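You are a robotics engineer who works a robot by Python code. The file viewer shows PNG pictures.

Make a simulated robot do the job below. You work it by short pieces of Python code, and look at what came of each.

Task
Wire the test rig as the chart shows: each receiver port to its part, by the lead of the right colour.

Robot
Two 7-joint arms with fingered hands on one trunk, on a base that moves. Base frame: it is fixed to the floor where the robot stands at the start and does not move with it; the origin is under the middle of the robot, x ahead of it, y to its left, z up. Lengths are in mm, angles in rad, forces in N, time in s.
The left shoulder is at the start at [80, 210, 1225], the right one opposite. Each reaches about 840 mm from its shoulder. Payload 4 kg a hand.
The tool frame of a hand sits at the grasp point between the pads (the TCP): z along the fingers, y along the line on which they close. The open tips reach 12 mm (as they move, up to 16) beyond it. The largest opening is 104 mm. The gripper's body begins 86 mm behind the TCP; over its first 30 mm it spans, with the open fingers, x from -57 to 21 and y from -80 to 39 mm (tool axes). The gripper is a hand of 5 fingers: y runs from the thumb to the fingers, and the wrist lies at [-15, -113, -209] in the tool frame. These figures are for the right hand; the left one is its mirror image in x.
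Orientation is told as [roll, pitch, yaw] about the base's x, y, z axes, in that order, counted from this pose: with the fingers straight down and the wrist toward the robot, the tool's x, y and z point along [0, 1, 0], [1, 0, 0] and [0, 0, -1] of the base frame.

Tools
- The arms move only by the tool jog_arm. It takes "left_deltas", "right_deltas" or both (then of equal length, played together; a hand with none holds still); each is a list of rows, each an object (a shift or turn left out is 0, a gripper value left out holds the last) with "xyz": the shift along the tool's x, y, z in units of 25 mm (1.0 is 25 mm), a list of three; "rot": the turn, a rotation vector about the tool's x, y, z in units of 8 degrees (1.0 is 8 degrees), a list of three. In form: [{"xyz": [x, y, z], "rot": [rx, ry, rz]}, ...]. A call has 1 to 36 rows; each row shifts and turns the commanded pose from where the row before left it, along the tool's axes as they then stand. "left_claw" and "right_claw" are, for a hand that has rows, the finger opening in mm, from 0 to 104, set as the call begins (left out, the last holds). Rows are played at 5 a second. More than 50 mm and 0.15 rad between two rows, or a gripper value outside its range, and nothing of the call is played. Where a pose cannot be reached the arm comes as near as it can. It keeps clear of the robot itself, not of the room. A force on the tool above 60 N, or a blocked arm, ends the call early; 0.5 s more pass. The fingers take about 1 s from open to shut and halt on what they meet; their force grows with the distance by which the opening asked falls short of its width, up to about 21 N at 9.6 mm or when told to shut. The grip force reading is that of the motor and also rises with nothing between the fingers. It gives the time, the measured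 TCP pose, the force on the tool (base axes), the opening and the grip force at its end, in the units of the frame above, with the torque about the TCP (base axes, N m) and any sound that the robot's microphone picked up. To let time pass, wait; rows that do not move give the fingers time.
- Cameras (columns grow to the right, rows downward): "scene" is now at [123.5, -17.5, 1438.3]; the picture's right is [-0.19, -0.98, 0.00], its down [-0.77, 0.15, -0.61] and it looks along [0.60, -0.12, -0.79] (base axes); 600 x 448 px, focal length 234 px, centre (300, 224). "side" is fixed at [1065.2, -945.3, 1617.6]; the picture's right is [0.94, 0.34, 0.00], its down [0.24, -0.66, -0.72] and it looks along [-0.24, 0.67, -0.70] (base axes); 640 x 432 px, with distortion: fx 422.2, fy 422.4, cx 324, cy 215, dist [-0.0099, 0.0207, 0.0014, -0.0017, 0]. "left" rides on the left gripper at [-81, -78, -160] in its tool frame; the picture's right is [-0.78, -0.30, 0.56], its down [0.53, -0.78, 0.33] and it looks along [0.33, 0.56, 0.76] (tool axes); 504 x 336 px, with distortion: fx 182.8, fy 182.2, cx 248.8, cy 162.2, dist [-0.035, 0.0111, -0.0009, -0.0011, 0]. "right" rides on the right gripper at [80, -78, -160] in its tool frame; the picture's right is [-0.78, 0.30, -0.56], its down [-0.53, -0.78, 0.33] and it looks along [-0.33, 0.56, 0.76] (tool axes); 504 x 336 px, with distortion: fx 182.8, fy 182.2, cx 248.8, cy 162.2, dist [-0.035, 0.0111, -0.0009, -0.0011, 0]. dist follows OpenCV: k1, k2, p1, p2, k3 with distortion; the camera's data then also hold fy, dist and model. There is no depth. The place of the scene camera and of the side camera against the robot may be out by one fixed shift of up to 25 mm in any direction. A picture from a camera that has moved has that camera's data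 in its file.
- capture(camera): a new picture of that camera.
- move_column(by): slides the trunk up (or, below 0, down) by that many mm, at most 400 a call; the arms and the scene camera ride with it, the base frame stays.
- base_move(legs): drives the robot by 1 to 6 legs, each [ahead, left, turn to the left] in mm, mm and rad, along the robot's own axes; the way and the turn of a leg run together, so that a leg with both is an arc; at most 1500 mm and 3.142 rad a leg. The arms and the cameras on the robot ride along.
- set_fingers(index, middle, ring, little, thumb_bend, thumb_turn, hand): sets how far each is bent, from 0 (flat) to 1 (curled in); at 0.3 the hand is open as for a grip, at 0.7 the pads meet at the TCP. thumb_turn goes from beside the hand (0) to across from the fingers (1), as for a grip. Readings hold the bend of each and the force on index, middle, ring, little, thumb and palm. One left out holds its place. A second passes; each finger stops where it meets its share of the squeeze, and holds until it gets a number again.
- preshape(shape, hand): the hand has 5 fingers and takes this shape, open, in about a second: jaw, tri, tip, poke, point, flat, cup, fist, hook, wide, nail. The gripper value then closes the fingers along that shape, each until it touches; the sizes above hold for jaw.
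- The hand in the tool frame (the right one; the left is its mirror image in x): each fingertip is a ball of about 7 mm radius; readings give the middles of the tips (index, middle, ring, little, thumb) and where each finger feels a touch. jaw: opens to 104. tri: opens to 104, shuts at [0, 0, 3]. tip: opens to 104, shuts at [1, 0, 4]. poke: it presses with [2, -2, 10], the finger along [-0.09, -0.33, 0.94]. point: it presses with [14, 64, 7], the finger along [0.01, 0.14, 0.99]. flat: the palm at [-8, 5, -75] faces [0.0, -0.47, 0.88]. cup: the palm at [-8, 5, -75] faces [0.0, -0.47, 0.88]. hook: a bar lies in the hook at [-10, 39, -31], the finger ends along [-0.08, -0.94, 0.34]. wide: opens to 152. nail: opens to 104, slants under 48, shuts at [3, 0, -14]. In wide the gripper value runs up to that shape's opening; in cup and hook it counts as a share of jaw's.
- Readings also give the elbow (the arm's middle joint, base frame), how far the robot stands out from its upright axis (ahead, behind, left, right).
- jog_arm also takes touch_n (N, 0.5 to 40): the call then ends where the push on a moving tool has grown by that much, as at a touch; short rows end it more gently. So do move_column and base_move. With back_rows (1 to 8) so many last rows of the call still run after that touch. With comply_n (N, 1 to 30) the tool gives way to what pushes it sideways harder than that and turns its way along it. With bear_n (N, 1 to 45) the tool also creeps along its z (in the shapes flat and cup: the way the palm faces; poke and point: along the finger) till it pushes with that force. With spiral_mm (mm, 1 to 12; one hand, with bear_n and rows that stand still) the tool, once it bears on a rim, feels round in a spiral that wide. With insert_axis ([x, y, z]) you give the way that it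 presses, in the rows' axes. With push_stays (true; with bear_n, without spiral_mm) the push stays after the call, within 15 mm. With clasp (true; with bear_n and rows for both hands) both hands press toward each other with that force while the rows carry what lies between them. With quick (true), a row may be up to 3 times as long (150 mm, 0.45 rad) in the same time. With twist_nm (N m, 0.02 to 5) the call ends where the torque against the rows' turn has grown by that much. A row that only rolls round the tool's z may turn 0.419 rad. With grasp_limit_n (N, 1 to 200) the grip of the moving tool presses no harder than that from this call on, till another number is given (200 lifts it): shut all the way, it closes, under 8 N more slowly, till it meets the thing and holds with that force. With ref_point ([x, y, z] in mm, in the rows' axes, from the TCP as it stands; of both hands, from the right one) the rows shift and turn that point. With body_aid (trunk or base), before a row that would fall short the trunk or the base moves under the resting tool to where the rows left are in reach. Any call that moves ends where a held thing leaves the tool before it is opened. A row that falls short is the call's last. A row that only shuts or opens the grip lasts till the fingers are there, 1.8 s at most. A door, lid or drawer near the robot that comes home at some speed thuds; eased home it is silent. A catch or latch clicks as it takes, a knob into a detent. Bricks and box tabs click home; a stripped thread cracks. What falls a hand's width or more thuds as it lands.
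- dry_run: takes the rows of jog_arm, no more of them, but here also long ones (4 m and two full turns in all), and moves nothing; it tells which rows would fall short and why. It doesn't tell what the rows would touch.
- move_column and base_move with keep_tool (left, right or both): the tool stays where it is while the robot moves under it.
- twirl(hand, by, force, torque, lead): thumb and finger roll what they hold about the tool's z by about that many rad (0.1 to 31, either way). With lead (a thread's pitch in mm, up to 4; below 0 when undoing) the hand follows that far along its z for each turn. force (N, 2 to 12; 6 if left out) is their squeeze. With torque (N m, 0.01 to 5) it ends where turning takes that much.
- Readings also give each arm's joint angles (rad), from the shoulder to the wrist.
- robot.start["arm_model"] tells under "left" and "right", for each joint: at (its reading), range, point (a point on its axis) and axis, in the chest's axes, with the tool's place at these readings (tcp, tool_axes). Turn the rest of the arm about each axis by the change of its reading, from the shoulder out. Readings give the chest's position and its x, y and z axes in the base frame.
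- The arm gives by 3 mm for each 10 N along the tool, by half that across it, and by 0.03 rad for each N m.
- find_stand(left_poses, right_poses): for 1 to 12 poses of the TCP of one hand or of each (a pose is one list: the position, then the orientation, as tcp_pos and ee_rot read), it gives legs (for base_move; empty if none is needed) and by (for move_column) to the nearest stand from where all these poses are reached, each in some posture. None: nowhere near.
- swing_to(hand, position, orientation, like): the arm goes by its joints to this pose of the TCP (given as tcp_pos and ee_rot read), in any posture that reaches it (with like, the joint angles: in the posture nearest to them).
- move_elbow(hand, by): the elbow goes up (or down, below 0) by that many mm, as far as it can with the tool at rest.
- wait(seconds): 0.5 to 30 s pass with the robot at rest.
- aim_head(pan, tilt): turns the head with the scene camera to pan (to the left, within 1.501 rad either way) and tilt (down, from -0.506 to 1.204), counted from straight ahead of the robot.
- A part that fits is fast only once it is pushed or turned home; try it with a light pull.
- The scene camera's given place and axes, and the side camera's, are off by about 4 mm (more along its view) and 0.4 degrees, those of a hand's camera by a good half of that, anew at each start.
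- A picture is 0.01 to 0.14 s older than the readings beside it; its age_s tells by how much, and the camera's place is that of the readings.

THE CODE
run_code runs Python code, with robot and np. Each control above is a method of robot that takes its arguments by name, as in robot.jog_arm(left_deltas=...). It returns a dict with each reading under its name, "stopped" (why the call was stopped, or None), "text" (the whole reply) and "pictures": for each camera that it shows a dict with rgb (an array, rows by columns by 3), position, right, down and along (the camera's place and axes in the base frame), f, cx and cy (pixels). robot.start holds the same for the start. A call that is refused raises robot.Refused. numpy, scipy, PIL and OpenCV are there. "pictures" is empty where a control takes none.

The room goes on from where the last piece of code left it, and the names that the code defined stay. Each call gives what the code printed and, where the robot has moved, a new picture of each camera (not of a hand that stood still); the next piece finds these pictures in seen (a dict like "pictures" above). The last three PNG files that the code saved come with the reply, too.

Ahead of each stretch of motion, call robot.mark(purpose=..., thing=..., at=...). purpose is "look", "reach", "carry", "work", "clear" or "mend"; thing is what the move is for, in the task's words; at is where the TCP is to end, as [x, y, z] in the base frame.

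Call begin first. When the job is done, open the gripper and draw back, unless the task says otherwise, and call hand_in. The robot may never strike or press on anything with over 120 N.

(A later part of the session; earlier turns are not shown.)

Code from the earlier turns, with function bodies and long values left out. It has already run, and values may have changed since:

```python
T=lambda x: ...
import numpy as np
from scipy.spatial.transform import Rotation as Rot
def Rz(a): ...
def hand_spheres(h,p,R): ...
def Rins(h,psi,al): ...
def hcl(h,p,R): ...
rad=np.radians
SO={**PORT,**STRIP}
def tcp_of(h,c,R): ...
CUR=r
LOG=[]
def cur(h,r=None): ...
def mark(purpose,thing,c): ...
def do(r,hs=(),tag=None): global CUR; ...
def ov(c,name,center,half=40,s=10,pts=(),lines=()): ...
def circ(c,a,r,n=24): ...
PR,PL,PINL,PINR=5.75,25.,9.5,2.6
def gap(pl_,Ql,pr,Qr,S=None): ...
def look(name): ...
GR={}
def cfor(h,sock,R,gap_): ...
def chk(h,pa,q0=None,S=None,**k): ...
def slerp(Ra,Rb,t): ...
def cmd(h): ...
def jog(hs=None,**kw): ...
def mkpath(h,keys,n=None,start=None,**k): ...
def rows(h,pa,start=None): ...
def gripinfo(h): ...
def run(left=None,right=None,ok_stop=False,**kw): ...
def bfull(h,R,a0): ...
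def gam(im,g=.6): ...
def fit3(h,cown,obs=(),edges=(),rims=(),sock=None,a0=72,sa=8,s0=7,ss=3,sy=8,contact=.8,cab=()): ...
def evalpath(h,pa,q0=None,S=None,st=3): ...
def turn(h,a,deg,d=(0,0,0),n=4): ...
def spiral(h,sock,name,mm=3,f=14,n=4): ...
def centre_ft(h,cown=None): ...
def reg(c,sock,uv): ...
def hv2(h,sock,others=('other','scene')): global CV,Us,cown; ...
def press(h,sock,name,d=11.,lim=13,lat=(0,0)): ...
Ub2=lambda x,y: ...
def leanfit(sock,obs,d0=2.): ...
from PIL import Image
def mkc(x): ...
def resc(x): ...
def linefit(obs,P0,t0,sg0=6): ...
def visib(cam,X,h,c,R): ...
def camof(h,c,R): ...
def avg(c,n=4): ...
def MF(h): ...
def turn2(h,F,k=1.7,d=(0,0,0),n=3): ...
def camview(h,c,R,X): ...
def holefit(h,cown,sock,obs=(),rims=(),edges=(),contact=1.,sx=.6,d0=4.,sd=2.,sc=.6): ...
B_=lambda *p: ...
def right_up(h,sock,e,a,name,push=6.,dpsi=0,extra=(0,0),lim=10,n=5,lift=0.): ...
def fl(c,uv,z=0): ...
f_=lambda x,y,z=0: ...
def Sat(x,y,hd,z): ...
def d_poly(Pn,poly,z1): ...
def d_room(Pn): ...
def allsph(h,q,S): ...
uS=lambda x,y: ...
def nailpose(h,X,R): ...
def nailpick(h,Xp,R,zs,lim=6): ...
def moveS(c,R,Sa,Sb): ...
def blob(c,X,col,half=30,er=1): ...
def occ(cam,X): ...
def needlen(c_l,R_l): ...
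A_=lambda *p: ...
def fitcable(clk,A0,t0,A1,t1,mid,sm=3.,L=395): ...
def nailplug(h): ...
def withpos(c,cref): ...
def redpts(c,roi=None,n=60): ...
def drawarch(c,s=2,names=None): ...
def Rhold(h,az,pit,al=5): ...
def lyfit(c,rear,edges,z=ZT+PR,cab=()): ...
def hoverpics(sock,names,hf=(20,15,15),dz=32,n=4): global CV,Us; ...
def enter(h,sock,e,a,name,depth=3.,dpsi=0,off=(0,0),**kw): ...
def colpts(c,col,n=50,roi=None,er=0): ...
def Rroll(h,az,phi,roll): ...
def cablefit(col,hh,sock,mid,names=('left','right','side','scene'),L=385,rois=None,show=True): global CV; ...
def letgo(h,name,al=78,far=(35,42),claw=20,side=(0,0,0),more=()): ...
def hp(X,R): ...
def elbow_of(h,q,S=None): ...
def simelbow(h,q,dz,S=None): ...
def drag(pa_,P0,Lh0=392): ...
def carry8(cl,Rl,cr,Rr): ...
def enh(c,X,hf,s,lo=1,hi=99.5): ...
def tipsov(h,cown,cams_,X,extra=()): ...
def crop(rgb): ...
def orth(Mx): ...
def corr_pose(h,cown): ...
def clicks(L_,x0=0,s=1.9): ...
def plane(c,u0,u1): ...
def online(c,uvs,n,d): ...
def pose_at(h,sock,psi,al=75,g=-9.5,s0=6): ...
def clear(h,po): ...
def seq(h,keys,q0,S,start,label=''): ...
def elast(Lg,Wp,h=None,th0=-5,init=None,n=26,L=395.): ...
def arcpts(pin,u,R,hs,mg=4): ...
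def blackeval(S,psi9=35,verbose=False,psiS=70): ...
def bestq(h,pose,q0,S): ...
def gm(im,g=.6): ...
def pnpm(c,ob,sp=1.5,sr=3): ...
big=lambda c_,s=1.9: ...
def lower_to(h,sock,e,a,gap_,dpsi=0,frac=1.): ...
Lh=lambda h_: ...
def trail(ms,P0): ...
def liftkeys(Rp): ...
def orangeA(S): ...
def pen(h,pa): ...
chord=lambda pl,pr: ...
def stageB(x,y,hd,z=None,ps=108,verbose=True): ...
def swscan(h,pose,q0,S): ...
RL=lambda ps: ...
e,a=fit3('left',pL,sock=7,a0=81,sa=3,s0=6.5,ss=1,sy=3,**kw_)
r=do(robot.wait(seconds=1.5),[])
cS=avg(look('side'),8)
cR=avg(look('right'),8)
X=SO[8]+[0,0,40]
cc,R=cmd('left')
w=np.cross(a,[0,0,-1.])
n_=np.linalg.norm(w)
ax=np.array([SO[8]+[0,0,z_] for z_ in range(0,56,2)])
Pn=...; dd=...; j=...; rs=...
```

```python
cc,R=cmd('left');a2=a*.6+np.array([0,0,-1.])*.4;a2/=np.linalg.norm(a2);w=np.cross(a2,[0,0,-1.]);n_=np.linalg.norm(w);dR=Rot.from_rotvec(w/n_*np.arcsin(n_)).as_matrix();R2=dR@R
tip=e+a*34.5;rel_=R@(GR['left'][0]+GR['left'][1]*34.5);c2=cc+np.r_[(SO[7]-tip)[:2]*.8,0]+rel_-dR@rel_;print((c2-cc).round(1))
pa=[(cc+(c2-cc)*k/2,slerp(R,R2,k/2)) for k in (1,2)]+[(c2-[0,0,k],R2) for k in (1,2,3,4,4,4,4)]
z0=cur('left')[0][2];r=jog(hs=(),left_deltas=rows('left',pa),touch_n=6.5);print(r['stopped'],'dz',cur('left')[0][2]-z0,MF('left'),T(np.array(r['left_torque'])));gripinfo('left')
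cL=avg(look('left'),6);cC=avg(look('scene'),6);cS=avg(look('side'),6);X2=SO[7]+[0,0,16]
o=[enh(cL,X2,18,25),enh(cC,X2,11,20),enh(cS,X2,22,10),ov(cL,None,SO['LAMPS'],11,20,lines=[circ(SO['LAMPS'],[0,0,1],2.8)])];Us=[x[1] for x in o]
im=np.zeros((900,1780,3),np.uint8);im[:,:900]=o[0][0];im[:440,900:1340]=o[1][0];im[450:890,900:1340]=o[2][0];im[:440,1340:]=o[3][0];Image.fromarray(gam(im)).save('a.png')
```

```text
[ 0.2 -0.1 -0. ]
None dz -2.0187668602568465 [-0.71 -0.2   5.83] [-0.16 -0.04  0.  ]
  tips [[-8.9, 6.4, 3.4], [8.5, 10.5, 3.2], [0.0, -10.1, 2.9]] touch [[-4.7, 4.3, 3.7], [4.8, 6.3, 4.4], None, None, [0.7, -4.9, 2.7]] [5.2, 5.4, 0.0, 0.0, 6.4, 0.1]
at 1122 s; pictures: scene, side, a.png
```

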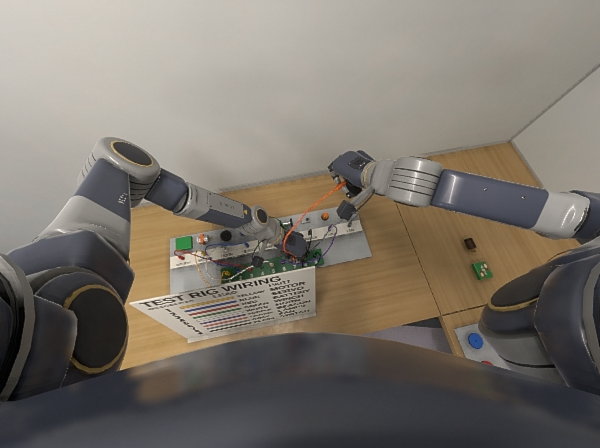

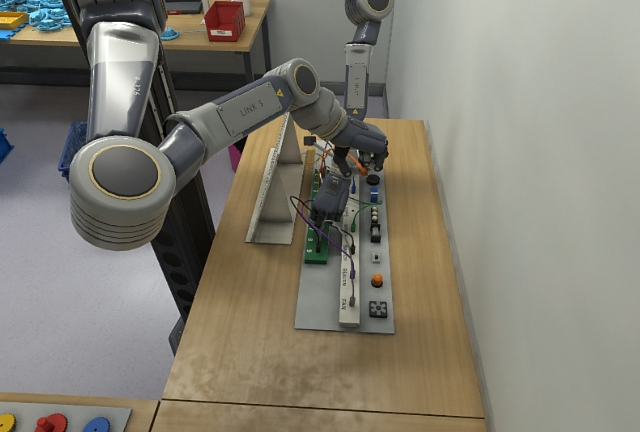

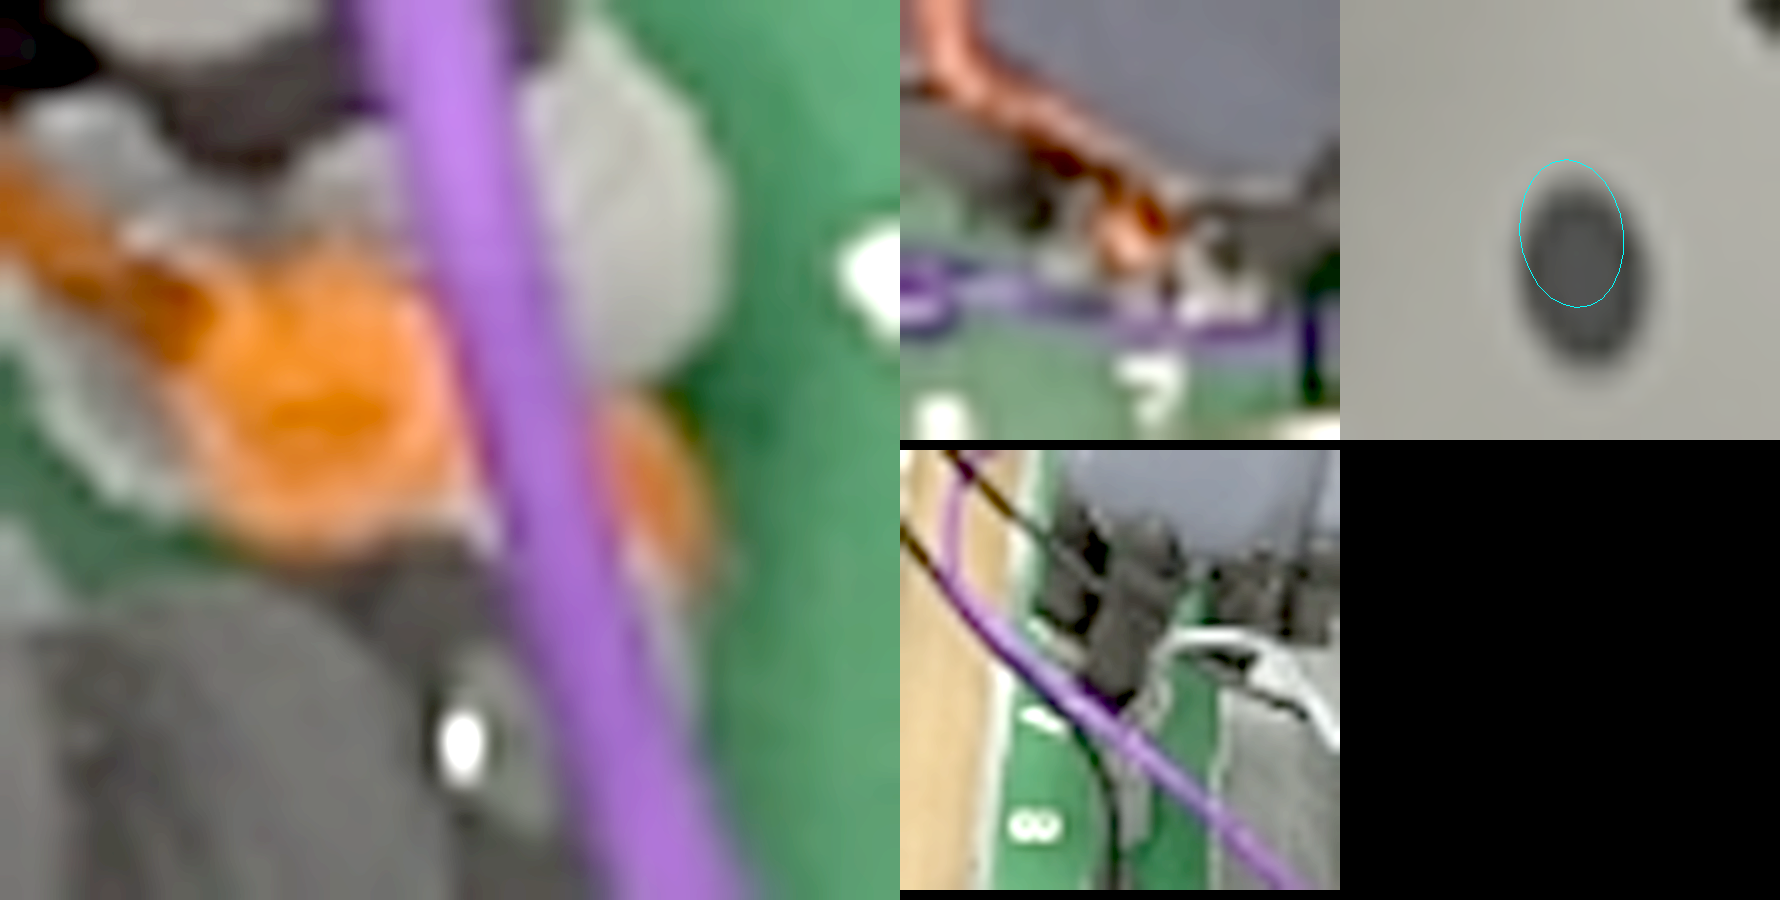

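```python
U=Us[0];uLm=np.array(Us[3](242,272));pL=reg(cL,'LAMPS',uLm-np.array([-.4,1.3]))
kw_=dict(obs=[(pL,U(325,408),0,.4)],rims=[(pL,U(*p_),0,.35) for p_ in [(320,555),(420,505),(200,470)]]+[(pL,U(*p_),25,.35) for p_ in [(640,398),(700,470),(718,545)]])
e,a=fit3('left',pL,sock=7,a0=82,sa=3,s0=6.5,ss=1,sy=3,**kw_)
e,a=holefit('left',pL,7,d0=2.8,sd=.8,**kw_)
cc,R=cur('left');b=bfull('left',R,83);b[2]=0;b/=np.linalg.norm(b);yh=np.cross([0,0,1.],b);print(b,yh,R[:,1])
def stub(Pn,rs,k):
    ax=np.array([SO[k]+[0,0,z_] for z_ in range(0,46,2)]);dd=np.linalg.norm(Pn[:,None]-ax[None],axis=-1)-rs[:,None]-np.where(ax[:,2]-SO[k][2]<=25,5.75,3.)[None];j=dd.min(1).argmin();return (Pn[j]-SO[k]).round(0).tolist(),round(float(dd.min()),1)
Pn,rs=hand_spheres('left',tcp_of('left',cc,R),R);print('now',stub(Pn,rs,8),stub(Pn,rs,6))
for tl in (0,5,8,11,14):
  for dpsi in (0,-8):
    R2=Rz(rad(dpsi))@Rot.from_rotvec(b*rad(tl)).as_matrix()@R;po=(cc-[0,0,7.5],R2);Pn,rs=hand_spheres('left',tcp_of('left',*po),R2)
    print(tl,dpsi,'top moves',((R[:,2]-R2[:,2])*100).round(0),stub(Pn,rs,8),stub(Pn,rs,6),evalpath('left',[cmd('left'),po])[0])
```

```text
reg shift [ 0.4 -0.9  0.3]
left alpha 85.4 ay 1.6 s 6.6 rear(tool) [ 1.   0.6 -3.2] a [-0.06 -0.   -1.  ] tip-hole [-1.  -0.1 -2.7] sd [0.4 0.6 0.8] 
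  res [ 0.2  0.3  0.3  0.7  1.2  0.3 -0.6  1.   2.3  1.3  0.4  0.1  1.1  0.5]
tip-hole [-0.5 -0.  -2.8] rear-hole [ 1.5 -0.  31.6] lean 3.2 camoff [-0.5 -0.  -0. ] s 6.5 alpha 85 ay 1 sd [0.47 0.5  0.69 0.02 0.02] 
 res [ 0.1  0.4  0.1  0.7  1.1  0.6 -0.5  1.   1.9  1.   0.3 -0.8 -0.  -0.  -0.8 -0.  -0. ]
[-0.95  0.31  0.  ] [-0.31 -0.95  0.  ] [-0.31 -0.95 -0.01]
now ([3.0, 10.0, 52.0], 1.6) ([10.0, -14.0, 49.0], 6.2)
0 0 top moves [0. 0. 0.] ([3.0, 10.0, 45.0], -1.0) ([10.0, -14.0, 41.0], 5.6) {'j2': 1.02, 'jm': 0.08, 'q6': 0.3, 'arm': 109, 'body': 137, 'hcl': 24, 'err': 0.0, 'dq': 0.03}
0 -8 top moves [-1. -2.  0.] ([-1.0, 10.0, 45.0], -1.9) ([13.0, -16.0, 41.0], 9.0) {'j2': 1.02, 'jm': 0.08, 'q6': 0.3, 'arm': 109, 'body': 133, 'hcl': 24, 'err': 0.0, 'dq': 0.12}
5 0 top moves [ 3.  8. -0.] ([4.0, 13.0, 47.0], 1.7) ([11.0, -12.0, 39.0], 4.5) {'j2': 1.02, 'jm': 0.08, 'q6': 0.3, 'arm': 109, 'body': 138, 'hcl': 24, 'err': 0.0, 'dq': 0.13}
5 -8 top moves [ 3.  6. -0.] ([0.0, 12.0, 47.0], 0.5) ([14.0, -14.0, 39.0], 8.3) {'j2': 1.02, 'jm': 0.08, 'q6': 0.3, 'arm': 109, 'body': 134, 'hcl': 24, 'err': 0.0, 'dq': 0.22}
8 0 top moves [ 4. 13. -1.] ([5.0, 14.0, 48.0], 3.4) ([11.0, -11.0, 37.0], 4.0) {'j2': 1.02, 'jm': 0.08, 'q6': 0.3, 'arm': 109, 'body': 138, 'hcl': 24, 'err': 0.0, 'dq': 0.2}
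8 -8 top moves [ 5. 11. -1.] ([1.0, 14.0, 48.0], 2.2) ([15.0, -13.0, 37.0], 7.9) {'j2': 1.02, 'jm': 0.08, 'q6': 0.3, 'arm': 109, 'body': 134, 'hcl': 24, 'err': 0.0, 'dq': 0.28}
11 0 top moves [ 6. 18. -2.] ([5.0, 16.0, 49.0], 5.2) ([11.0, -11.0, 36.0], 3.6) {'j2': 1.02, 'jm': 0.08, 'q6': 0.3, 'arm': 105, 'body': 137, 'hcl': 24, 'err': 0.0, 'dq': 0.26}
11 -8 top moves [ 8. 15. -2.] ([2.0, 15.0, 49.0], 3.9) ([15.0, -13.0, 36.0], 7.7) {'j2': 1.02, 'jm': 0.08, 'q6': 0.3, 'arm': 109, 'body': 132, 'hcl': 24, 'err': 0.0, 'dq': 0.35}
14 0 top moves [ 7. 23. -3.] ([6.0, 17.0, 50.0], 7.1) ([12.0, -10.0, 34.0], 3.2) {'j2': 1.02, 'jm': 0.08, 'q6': 0.3, 'arm': 100, 'body': 135, 'hcl': 24, 'err': 0.0, 'dq': 0.33}
14 -8 top moves [10. 20. -3.] ([3.0, 17.0, 50.0], 5.7) ([16.0, -12.0, 34.0], 7.3) {'j2': 1.02, 'jm': 0.08, 'q6': 0.3, 'arm': 109, 'body': 130, 'hcl': 24, 'err': 0.0, 'dq': 0.42}
at 1122 s; pictures: none, as the robot has not moved
```

```python
cc,R=cmd('left');w=np.cross(a,[0,0,-1.]);s=np.linalg.norm(w);rv=w/s*np.arcsin(s);rel_=R@(GR['left'][0]+GR['left'][1]*34.5)
dR=Rot.from_rotvec(rv*.8).as_matrix();c2=cc+rel_-dR@rel_+[0,0,.5];print((c2-cc).round(1))
tl=[1.8,3.6,5.4,7.2,9,10.5,9.5,9,9,9]
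pa=[(cc+(c2-cc)*min(1,(j+1)/4),Rot.from_rotvec(b*rad(t_)).as_matrix()@Rot.from_rotvec(rv*.8*min(1,(j+1)/4)).as_matrix()@R) for j,t_ in enumerate(tl)]
print(min(hcl('left',tcp_of('left',*p_),p_[1]) for p_ in pa))
r=jog(hs=(),left_deltas=rows('left',pa),grasp_limit_n=4.5);print(r['stopped'],cur('left')[0]-SO[7],MF('left'),T(np.array(r['left_torque'])),'snap' in r['text']);gripinfo('left')
def pics7():
    global cL,cC,cS,Us,X2
    cL=avg(look('left'),6);cC=avg(look('scene'),6);cS=avg(look('side'),6);X2=SO[7]+[0,0,16]
    o=[enh(cL,X2,18,25),enh(cC,X2,11,20),enh(cS,X2,22,10),ov(cL,None,SO['LAMPS'],11,20,lines=[circ(SO['LAMPS'],[0,0,1],2.8)])];Us=[x[1] for x in o]
    im=np.zeros((900,1780,3),np.uint8);im[:,:900]=o[0][0];im[:440,900:1340]=o[1][0];im[450:890,900:1340]=o[2][0];im[:440,1340:]=o[3][0];Image.fromarray(gam(im)).save('a.png')
pics7()
```

```text
[-1.3  0.   0.5]
21.651571115480635
None [-2.23  1.33 24.83] [0.03 1.55 2.13] [ 0.03 -0.02  0.01] False
  tips [[-8.9, 6.4, 3.4], [8.5, 10.5, 3.2], [0.0, -10.1, 2.9]] touch [[-5.7, 4.1, 5.0], [5.3, 6.2, 3.7], None, None, [1.3, -4.4, 3.3]] [4.0, 4.4, 0.0, 0.1, 6.0, 0.0]
at 1125 s; pictures: scene, left, side, a.png
```

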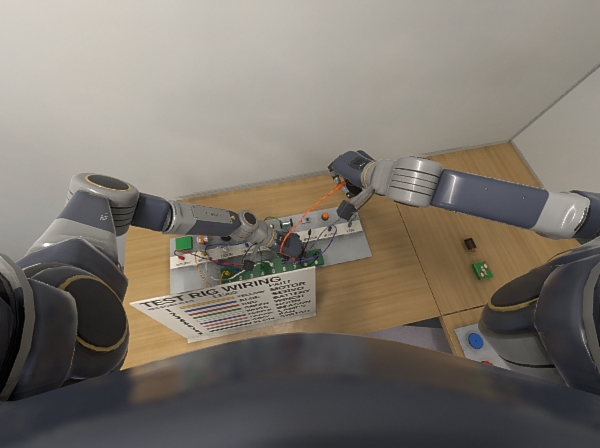

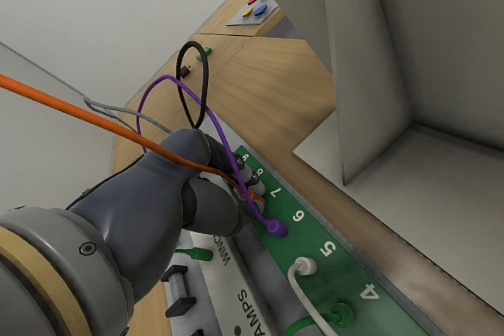

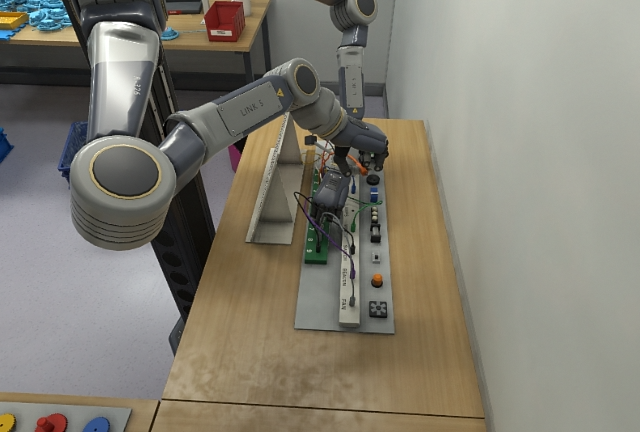

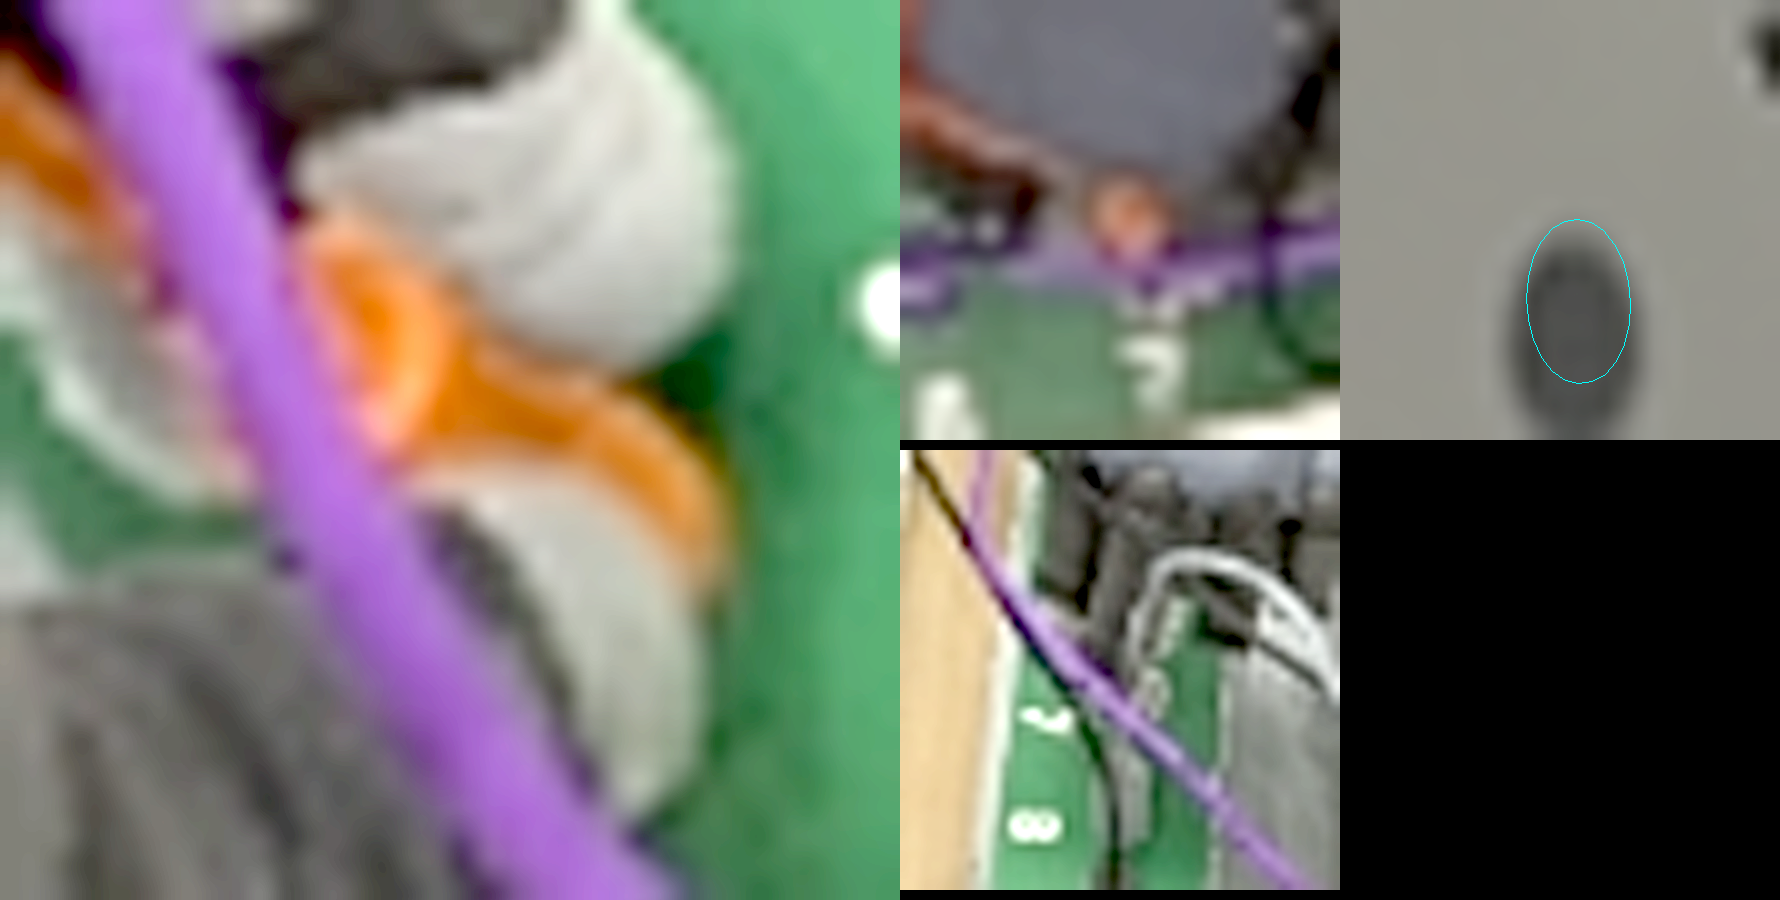

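```python
U=Us[0];uLm=np.array(Us[3](235,350));pL=reg(cL,'LAMPS',uLm-np.array([-.4,1.5]))
kw_=dict(obs=[(pL,U(315,360),0,.8)],rims=[(pL,U(*p_),0,.3) for p_ in [(445,340),(350,218),(420,440),(410,258)]]+[(pL,U(*p_),25,.3) for p_ in [(630,392),(700,452),(733,540),(725,595)]])
e,a=fit3('left',pL,sock=7,a0=84,sa=4,s0=6.5,ss=1,sy=6,**kw_)
e,a=holefit('left',pL,7,d0=3.3,sd=.8,**kw_)
L_=[circ(e,a,PR),circ(e+a*25,a,PR),np.array([e,e+a*34.5]),circ(SO[7],[0,0,1],2.8)]
Image.fromarray(np.hstack([gam(ov(pL,None,X2,18,25,lines=L_)[0]),gam(ov(cC,None,X2,15,30,lines=L_)[0])])).save('a.png');print(evalpath('left',[cmd('left')]*2)[0],CUR['left_joint angles'])
```

```text
reg shift [-0.1 -0.7  0. ]
left alpha 85.9 ay -4.9 s 6.4 rear(tool) [ 0.8  1.7 -2.9] a [-0.03 -0.04 -1.  ] tip-hole [-2.1 -0.5 -3.2] sd [0.4 0.5 0.7] 
  res [ 0.6  0.  -0.4  1.1  0.9 -1.1  1.5 -2.1  0.3  2.   2.9  1.4  0.2 -0.1  0.5 -0.8]
tip-hole [-0.9 -0.2 -3.3] rear-hole [-0.   1.  31.2] lean 2.5 camoff [-0.9 -0.2  0. ] s 6.4 alpha 86 ay -5 sd [0.46 0.49 0.64 0.01 0.01] 
 res [ 0.5  0.  -0.4  1.2  0.9 -1.1  2.2 -1.5  0.5  1.9  2.4  1.1  0.2 -1.5 -0.3  0.  -1.5 -0.3  0. ]
{'j2': 0.91, 'jm': 0.16, 'q6': 0.41, 'arm': 102, 'body': 142, 'hcl': 23, 'err': 0.0, 'dq': 0.0} [0.539, 0.913, -2.414, 1.169, -0.501, 0.398, 1.199]
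at 1125 s; pictures: a.png
```

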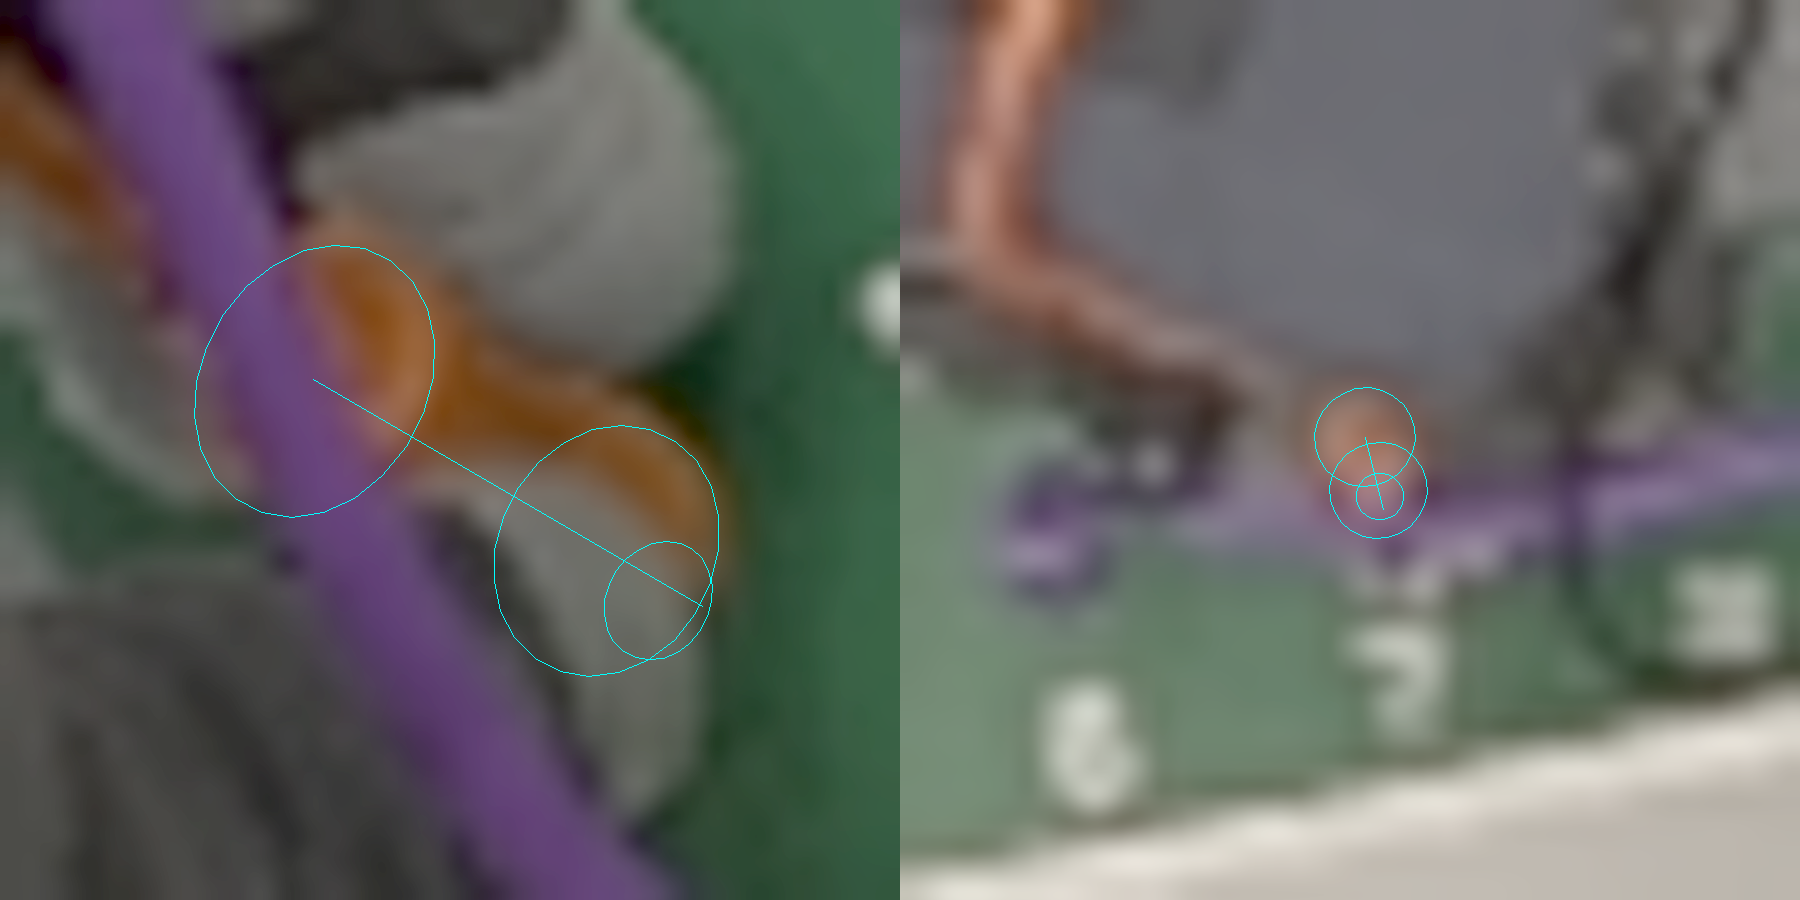

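```python
a3=np.array([-.015,0,-1.]);a3/=np.linalg.norm(a3)
ok=right_up('left',7,e,a3,'orange',push=10,extra=(0,.3),lim=11,n=2);print(T(np.array(CUR['left_torque'])));gripinfo('left');pics7()
```

```text
move [-0.4  0.3 -0. ] hcl 20
NOTE ['heard: snap']
SNAP MF [ 1.41  2.66 10.17] z 17.7 [6.3, 9.3, 0.1, 0.0, 13.9, 0.0] 
[0.03 0.   0.01]
  tips [[-9.4, 3.9, 3.7], [7.9, 9.0, 3.6], [0.2, -9.2, 3.1]] touch [[-5.3, 3.6, 2.2], [4.7, 5.7, 4.2], None, None, [1.4, -5.1, 4.1]] [6.3, 9.3, 0.1, 0.0, 13.9, 0.0]
at 1128 s; pictures: scene, left, side, a.png
```

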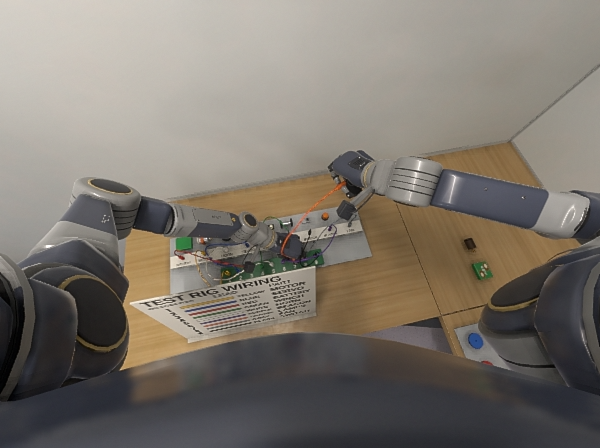

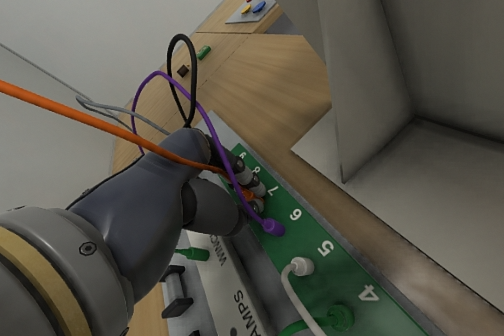

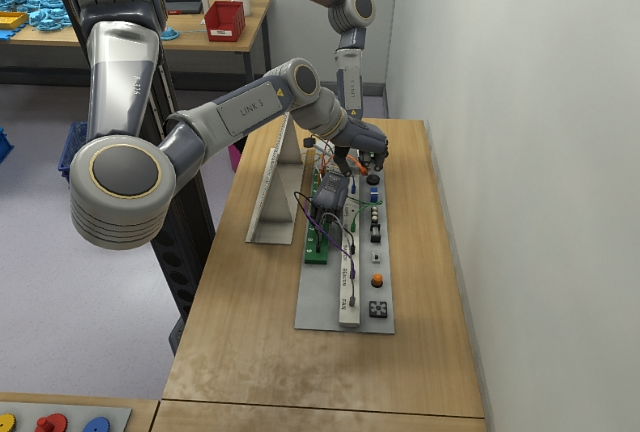

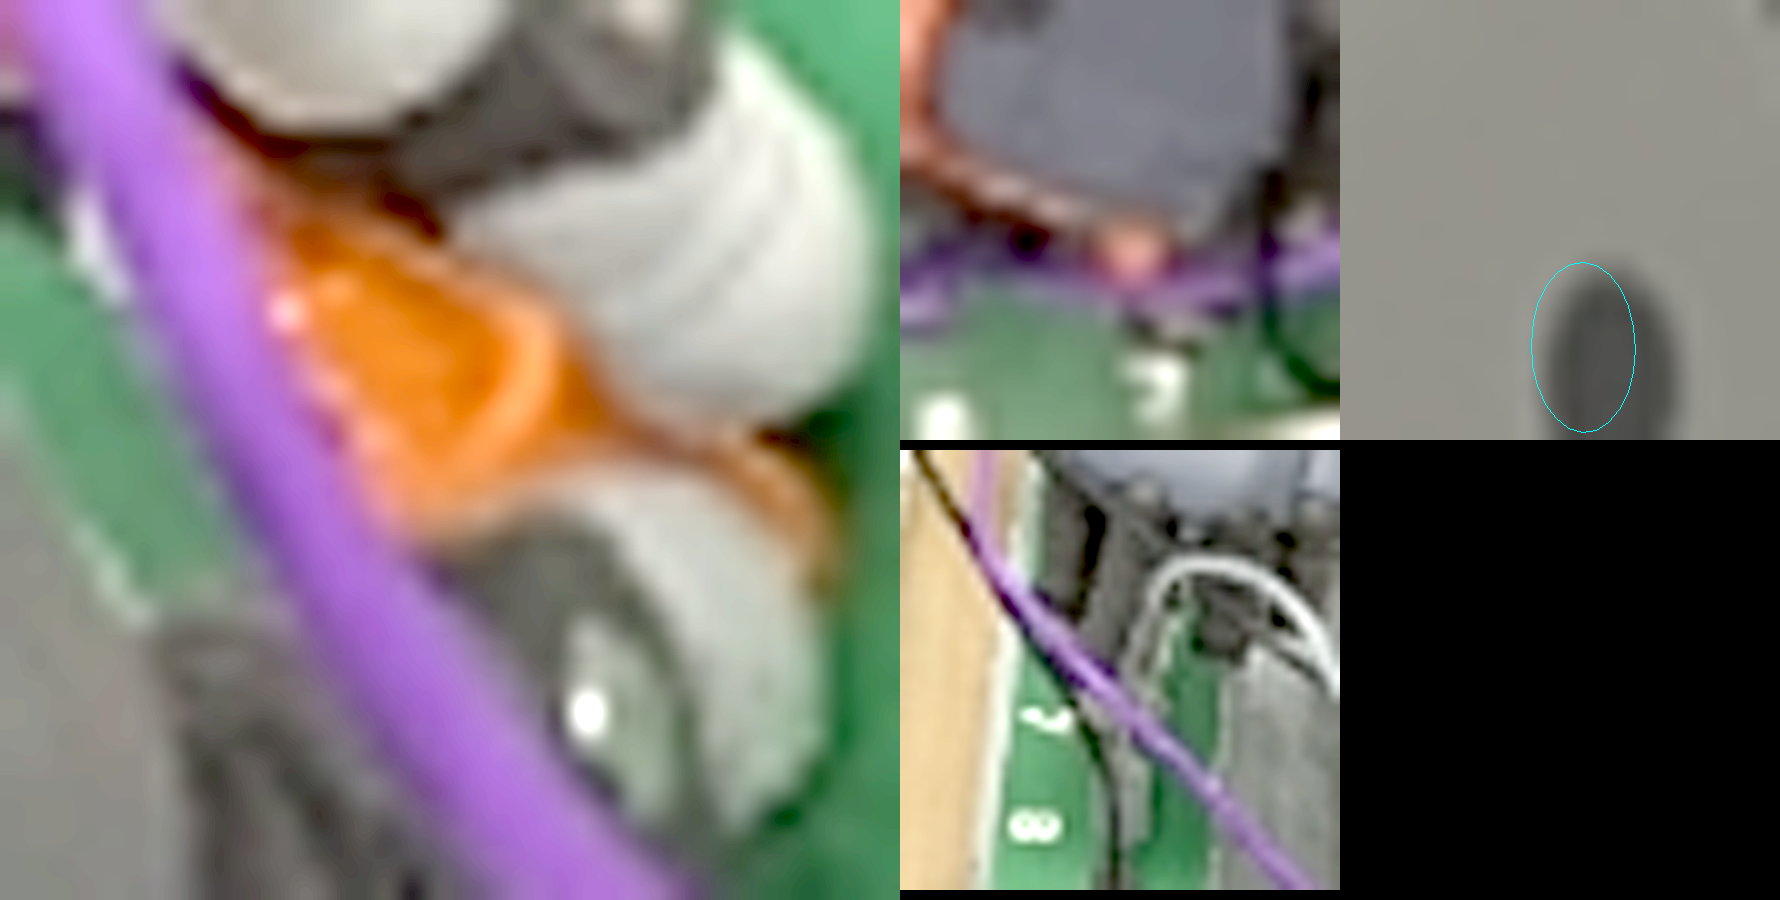

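```python
cl,Rl=cmd('left');cr,Rr=cmd('right');b=np.array([-.95,.31,0]);print(cl-SO[7],cur('left')[0]-SO[7])
p0=[(cl+[0,0,k],Rl) for k in (1.5,3,4.5,5.5)];Rc_=Rins('left',rad(2),rad(67));Vg=np.array([880,-525,1020.]);Ri=Rins('left',rad(105),rad(80))
pl=p0+mkpath('left',[(cl-b*8+[0,1,18],Rl),(cl+[30,0,40],Rl),(np.array([770,-420,912.]),slerp(Rl,Ri,.6))],start=p0[-1],v=11,ramp=1);n1=len(pl)
pl+=mkpath('left',[(np.array([830,-400,975.]),slerp(Ri,Rc_,.2)),(np.array([890,-415,1045.]),slerp(Ri,Rc_,.65)),(Vg+[20,64,48],Rc_)],start=pl[-1],v=17,ramp=1.5)
Ra=Rroll('right',-86,15,22)
pr=[(cr,Rr)]*n1;pr+=mkpath('right',[hp([850,-615,1100],slerp(Rr,Ra,.5)),hp([892,-636,1022],Ra)],start=pr[-1],n=len(pl)-n1)
Ql=chk('left',pl);Qr=chk('right',pr);print('gap',gap(pl,Ql,pr,Qr),evalpath('left',pl)[0],evalpath('right',pr)[0],n1,len(pl))
print([int(np.linalg.norm(q_[0]-q_[1][:,2]*18.5-SO[7]-[0,0,25])) for q_ in pr[n1::2]])
print([(stub(*hand_spheres('left',tcp_of('left',*p_),p_[1]),8)[1],stub(*hand_spheres('left',tcp_of('left',*p_),p_[1]),6)[1]) for p_ in pl[:9]])
d=robot.dry_run(left_deltas=rows('left',pl[3::2]+pl[-1:]),right_deltas=rows('right',pr[3::2]+pr[-1:]));print(d['text'][:100])
```

```text
[-3.11  1.31 14.09] [-1.94  1.45 17.72]
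left n 34 armcl 98 handcl 20 jm 0.14 err 0.0 sw [114, 117, 123, 124, 123, 119] qend [ 0.52  1.46 -2.21  1.79  0.33 -0.84  2.31]
  rig 2@0 table 47 {'purple': '-12@4', 'grey': '4@6', 'black': '-12@5'}
right n 34 armcl 158 handcl 98 jm 0.42 err 0.0 sw [84, 84, 84, 86, 86, 83] qend [ 0.77  1.13 -1.82  1.3   1.37 -0.77  0.32]
  rig 175@33 table 202 {}
gap 116 {'j2': 1.55, 'jm': 0.14, 'q6': 0.04, 'arm': 98, 'body': 139, 'hcl': 20, 'err': 0.0, 'dq': 0.14} {'j2': 1.26, 'jm': 0.42, 'q6': 0.77, 'arm': 158, 'body': 125, 'hcl': 98, 'err': 0.0, 'dq': 0.07} 15 34
[338, 340, 340, 340, 338, 336, 333, 328, 324, 321]
[(4.0, 0.9), (4.3, 1.0), (4.7, 1.0), (5.0, 1.0), (6.8, 3.2), (5.1, 9.5), (9.2, 18.1), (16.7, 24.0), (25.2, 30.1)]
every row is in reach
left fingertips at the last pose, as now bent (base frame): [[1001.0, -190.0,
at 1128 s; pictures: scene, side
```

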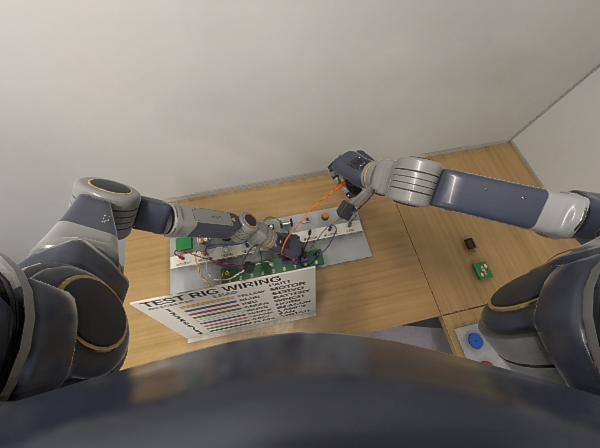

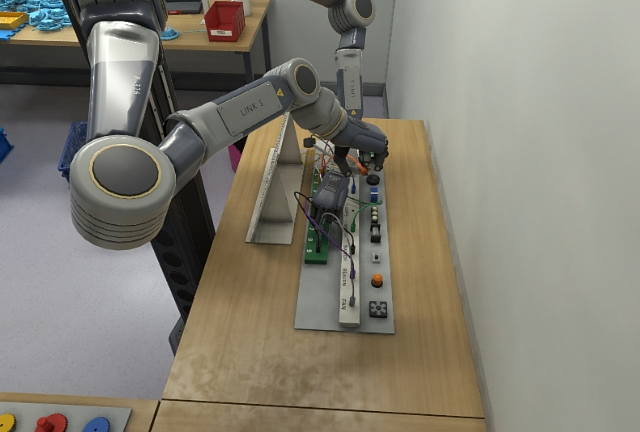

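```python
mark('clear','orange lead',pl[n1-1][0])
r=run(left=pl[:n1],left_claw=16);gripinfo('right');print(T(np.array(r['left_ft_force'])))
cL=avg(look('left'));cS=avg(look('side'));cR=avg(look('right'));X=np.array([740,-450,900.])
Image.fromarray(np.hstack([gam(ov(cL,None,X,(130,110),3)[0]),gam(ov(cS,None,X,(50,55),6)[0]),gam(ov(cR,None,X,(60,66),5)[0])])).save('a.png')
```

```text
left c [ 771.1 -420.6  911.3] sw 125 jm 0.13 armcl 163 F [ 1.1 -0.8 -0.4] w 18.4 ff [0.1, 0.0]
  err {'left': [1.1, -0.6, -0.7]}
  tips [[3.9, 10.6, -14.3], [-8.0, -1.8, -59.1], [4.0, -12.9, -16.3]] touch [[3.9, 5.2, -12.8], None, None, None, [3.4, -7.6, -13.9]] [4.4, 0.0, 0.0, 0.0, 4.5, 0.0]
[ 1.13 -0.76 -0.4 ]
at 1131 s; pictures: scene, left, side, a.png
```

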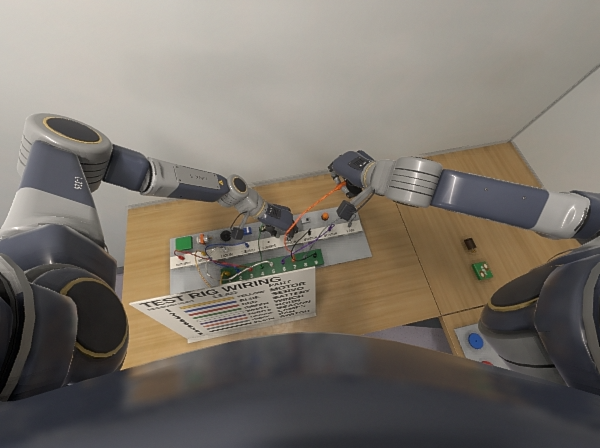

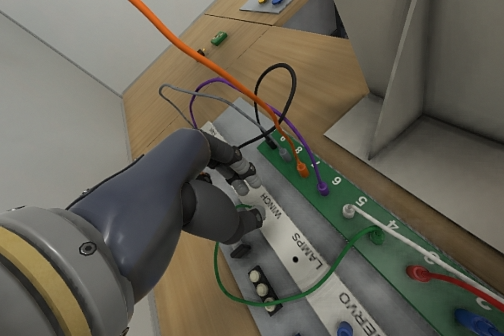

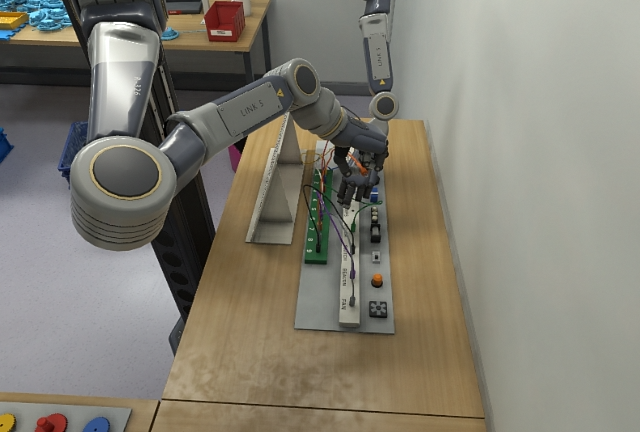

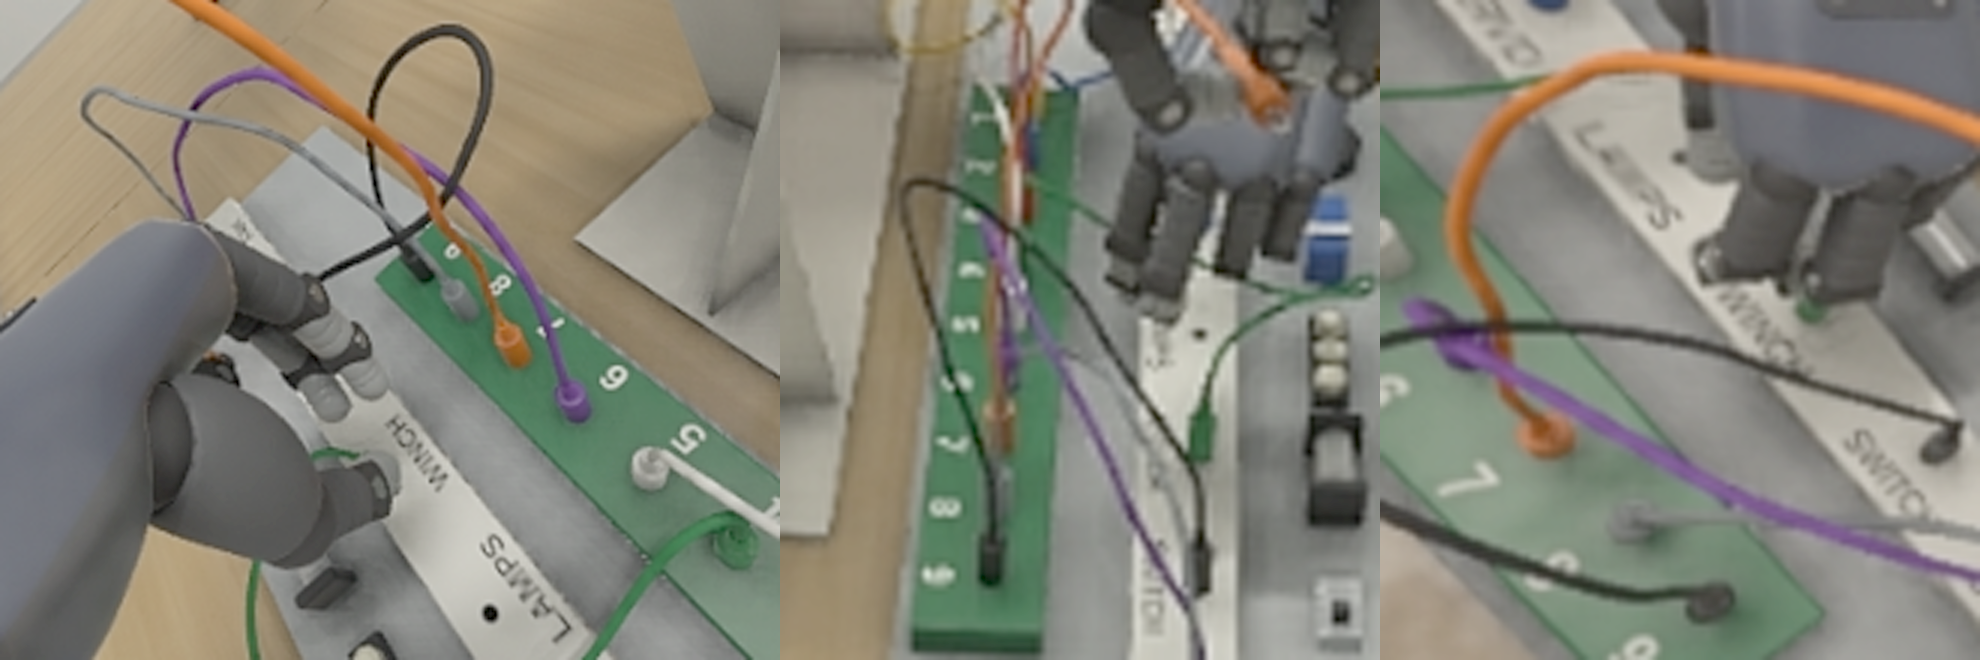

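```python
mark('reach','orange lead, cable',pl[-1][0])
r=run(left=pl[n1:],right=pr[n1:],left_claw=28);gripinfo('right')
cL=avg(look('left'));cS=avg(look('side'));cR=avg(look('right'));cC=avg(look('scene'))
Image.fromarray(np.hstack([big(cL),big(cR)])).save('a.png')
```

```text
left c [ 899.  -461.3 1066.7] sw 120 jm 0.35 armcl 165 F [ 0.3 -0.3  1. ] w 28.8 ff [0.0, 0.1]
right c [ 887.4 -634.2 1005.4] sw 84 jm 0.74 armcl 159 F [-0.8  0.5 -0.7] w 7.2 ff [4.6, 4.5]
  err {'left': [-1.0, -0.3, -1.3], 'right': [0.4, 0.3, 1.5]}
  tips [[3.9, 10.6, -14.3], [-8.0, -1.8, -59.1], [4.0, -12.9, -16.3]] touch [[4.4, 6.3, -12.5], None, None, None, [3.0, -6.8, -13.8]] [4.6, 0.0, 0.1, 0.0, 4.5, 0.0]
at 1135 s; pictures: scene, right, left, side, a.png
```

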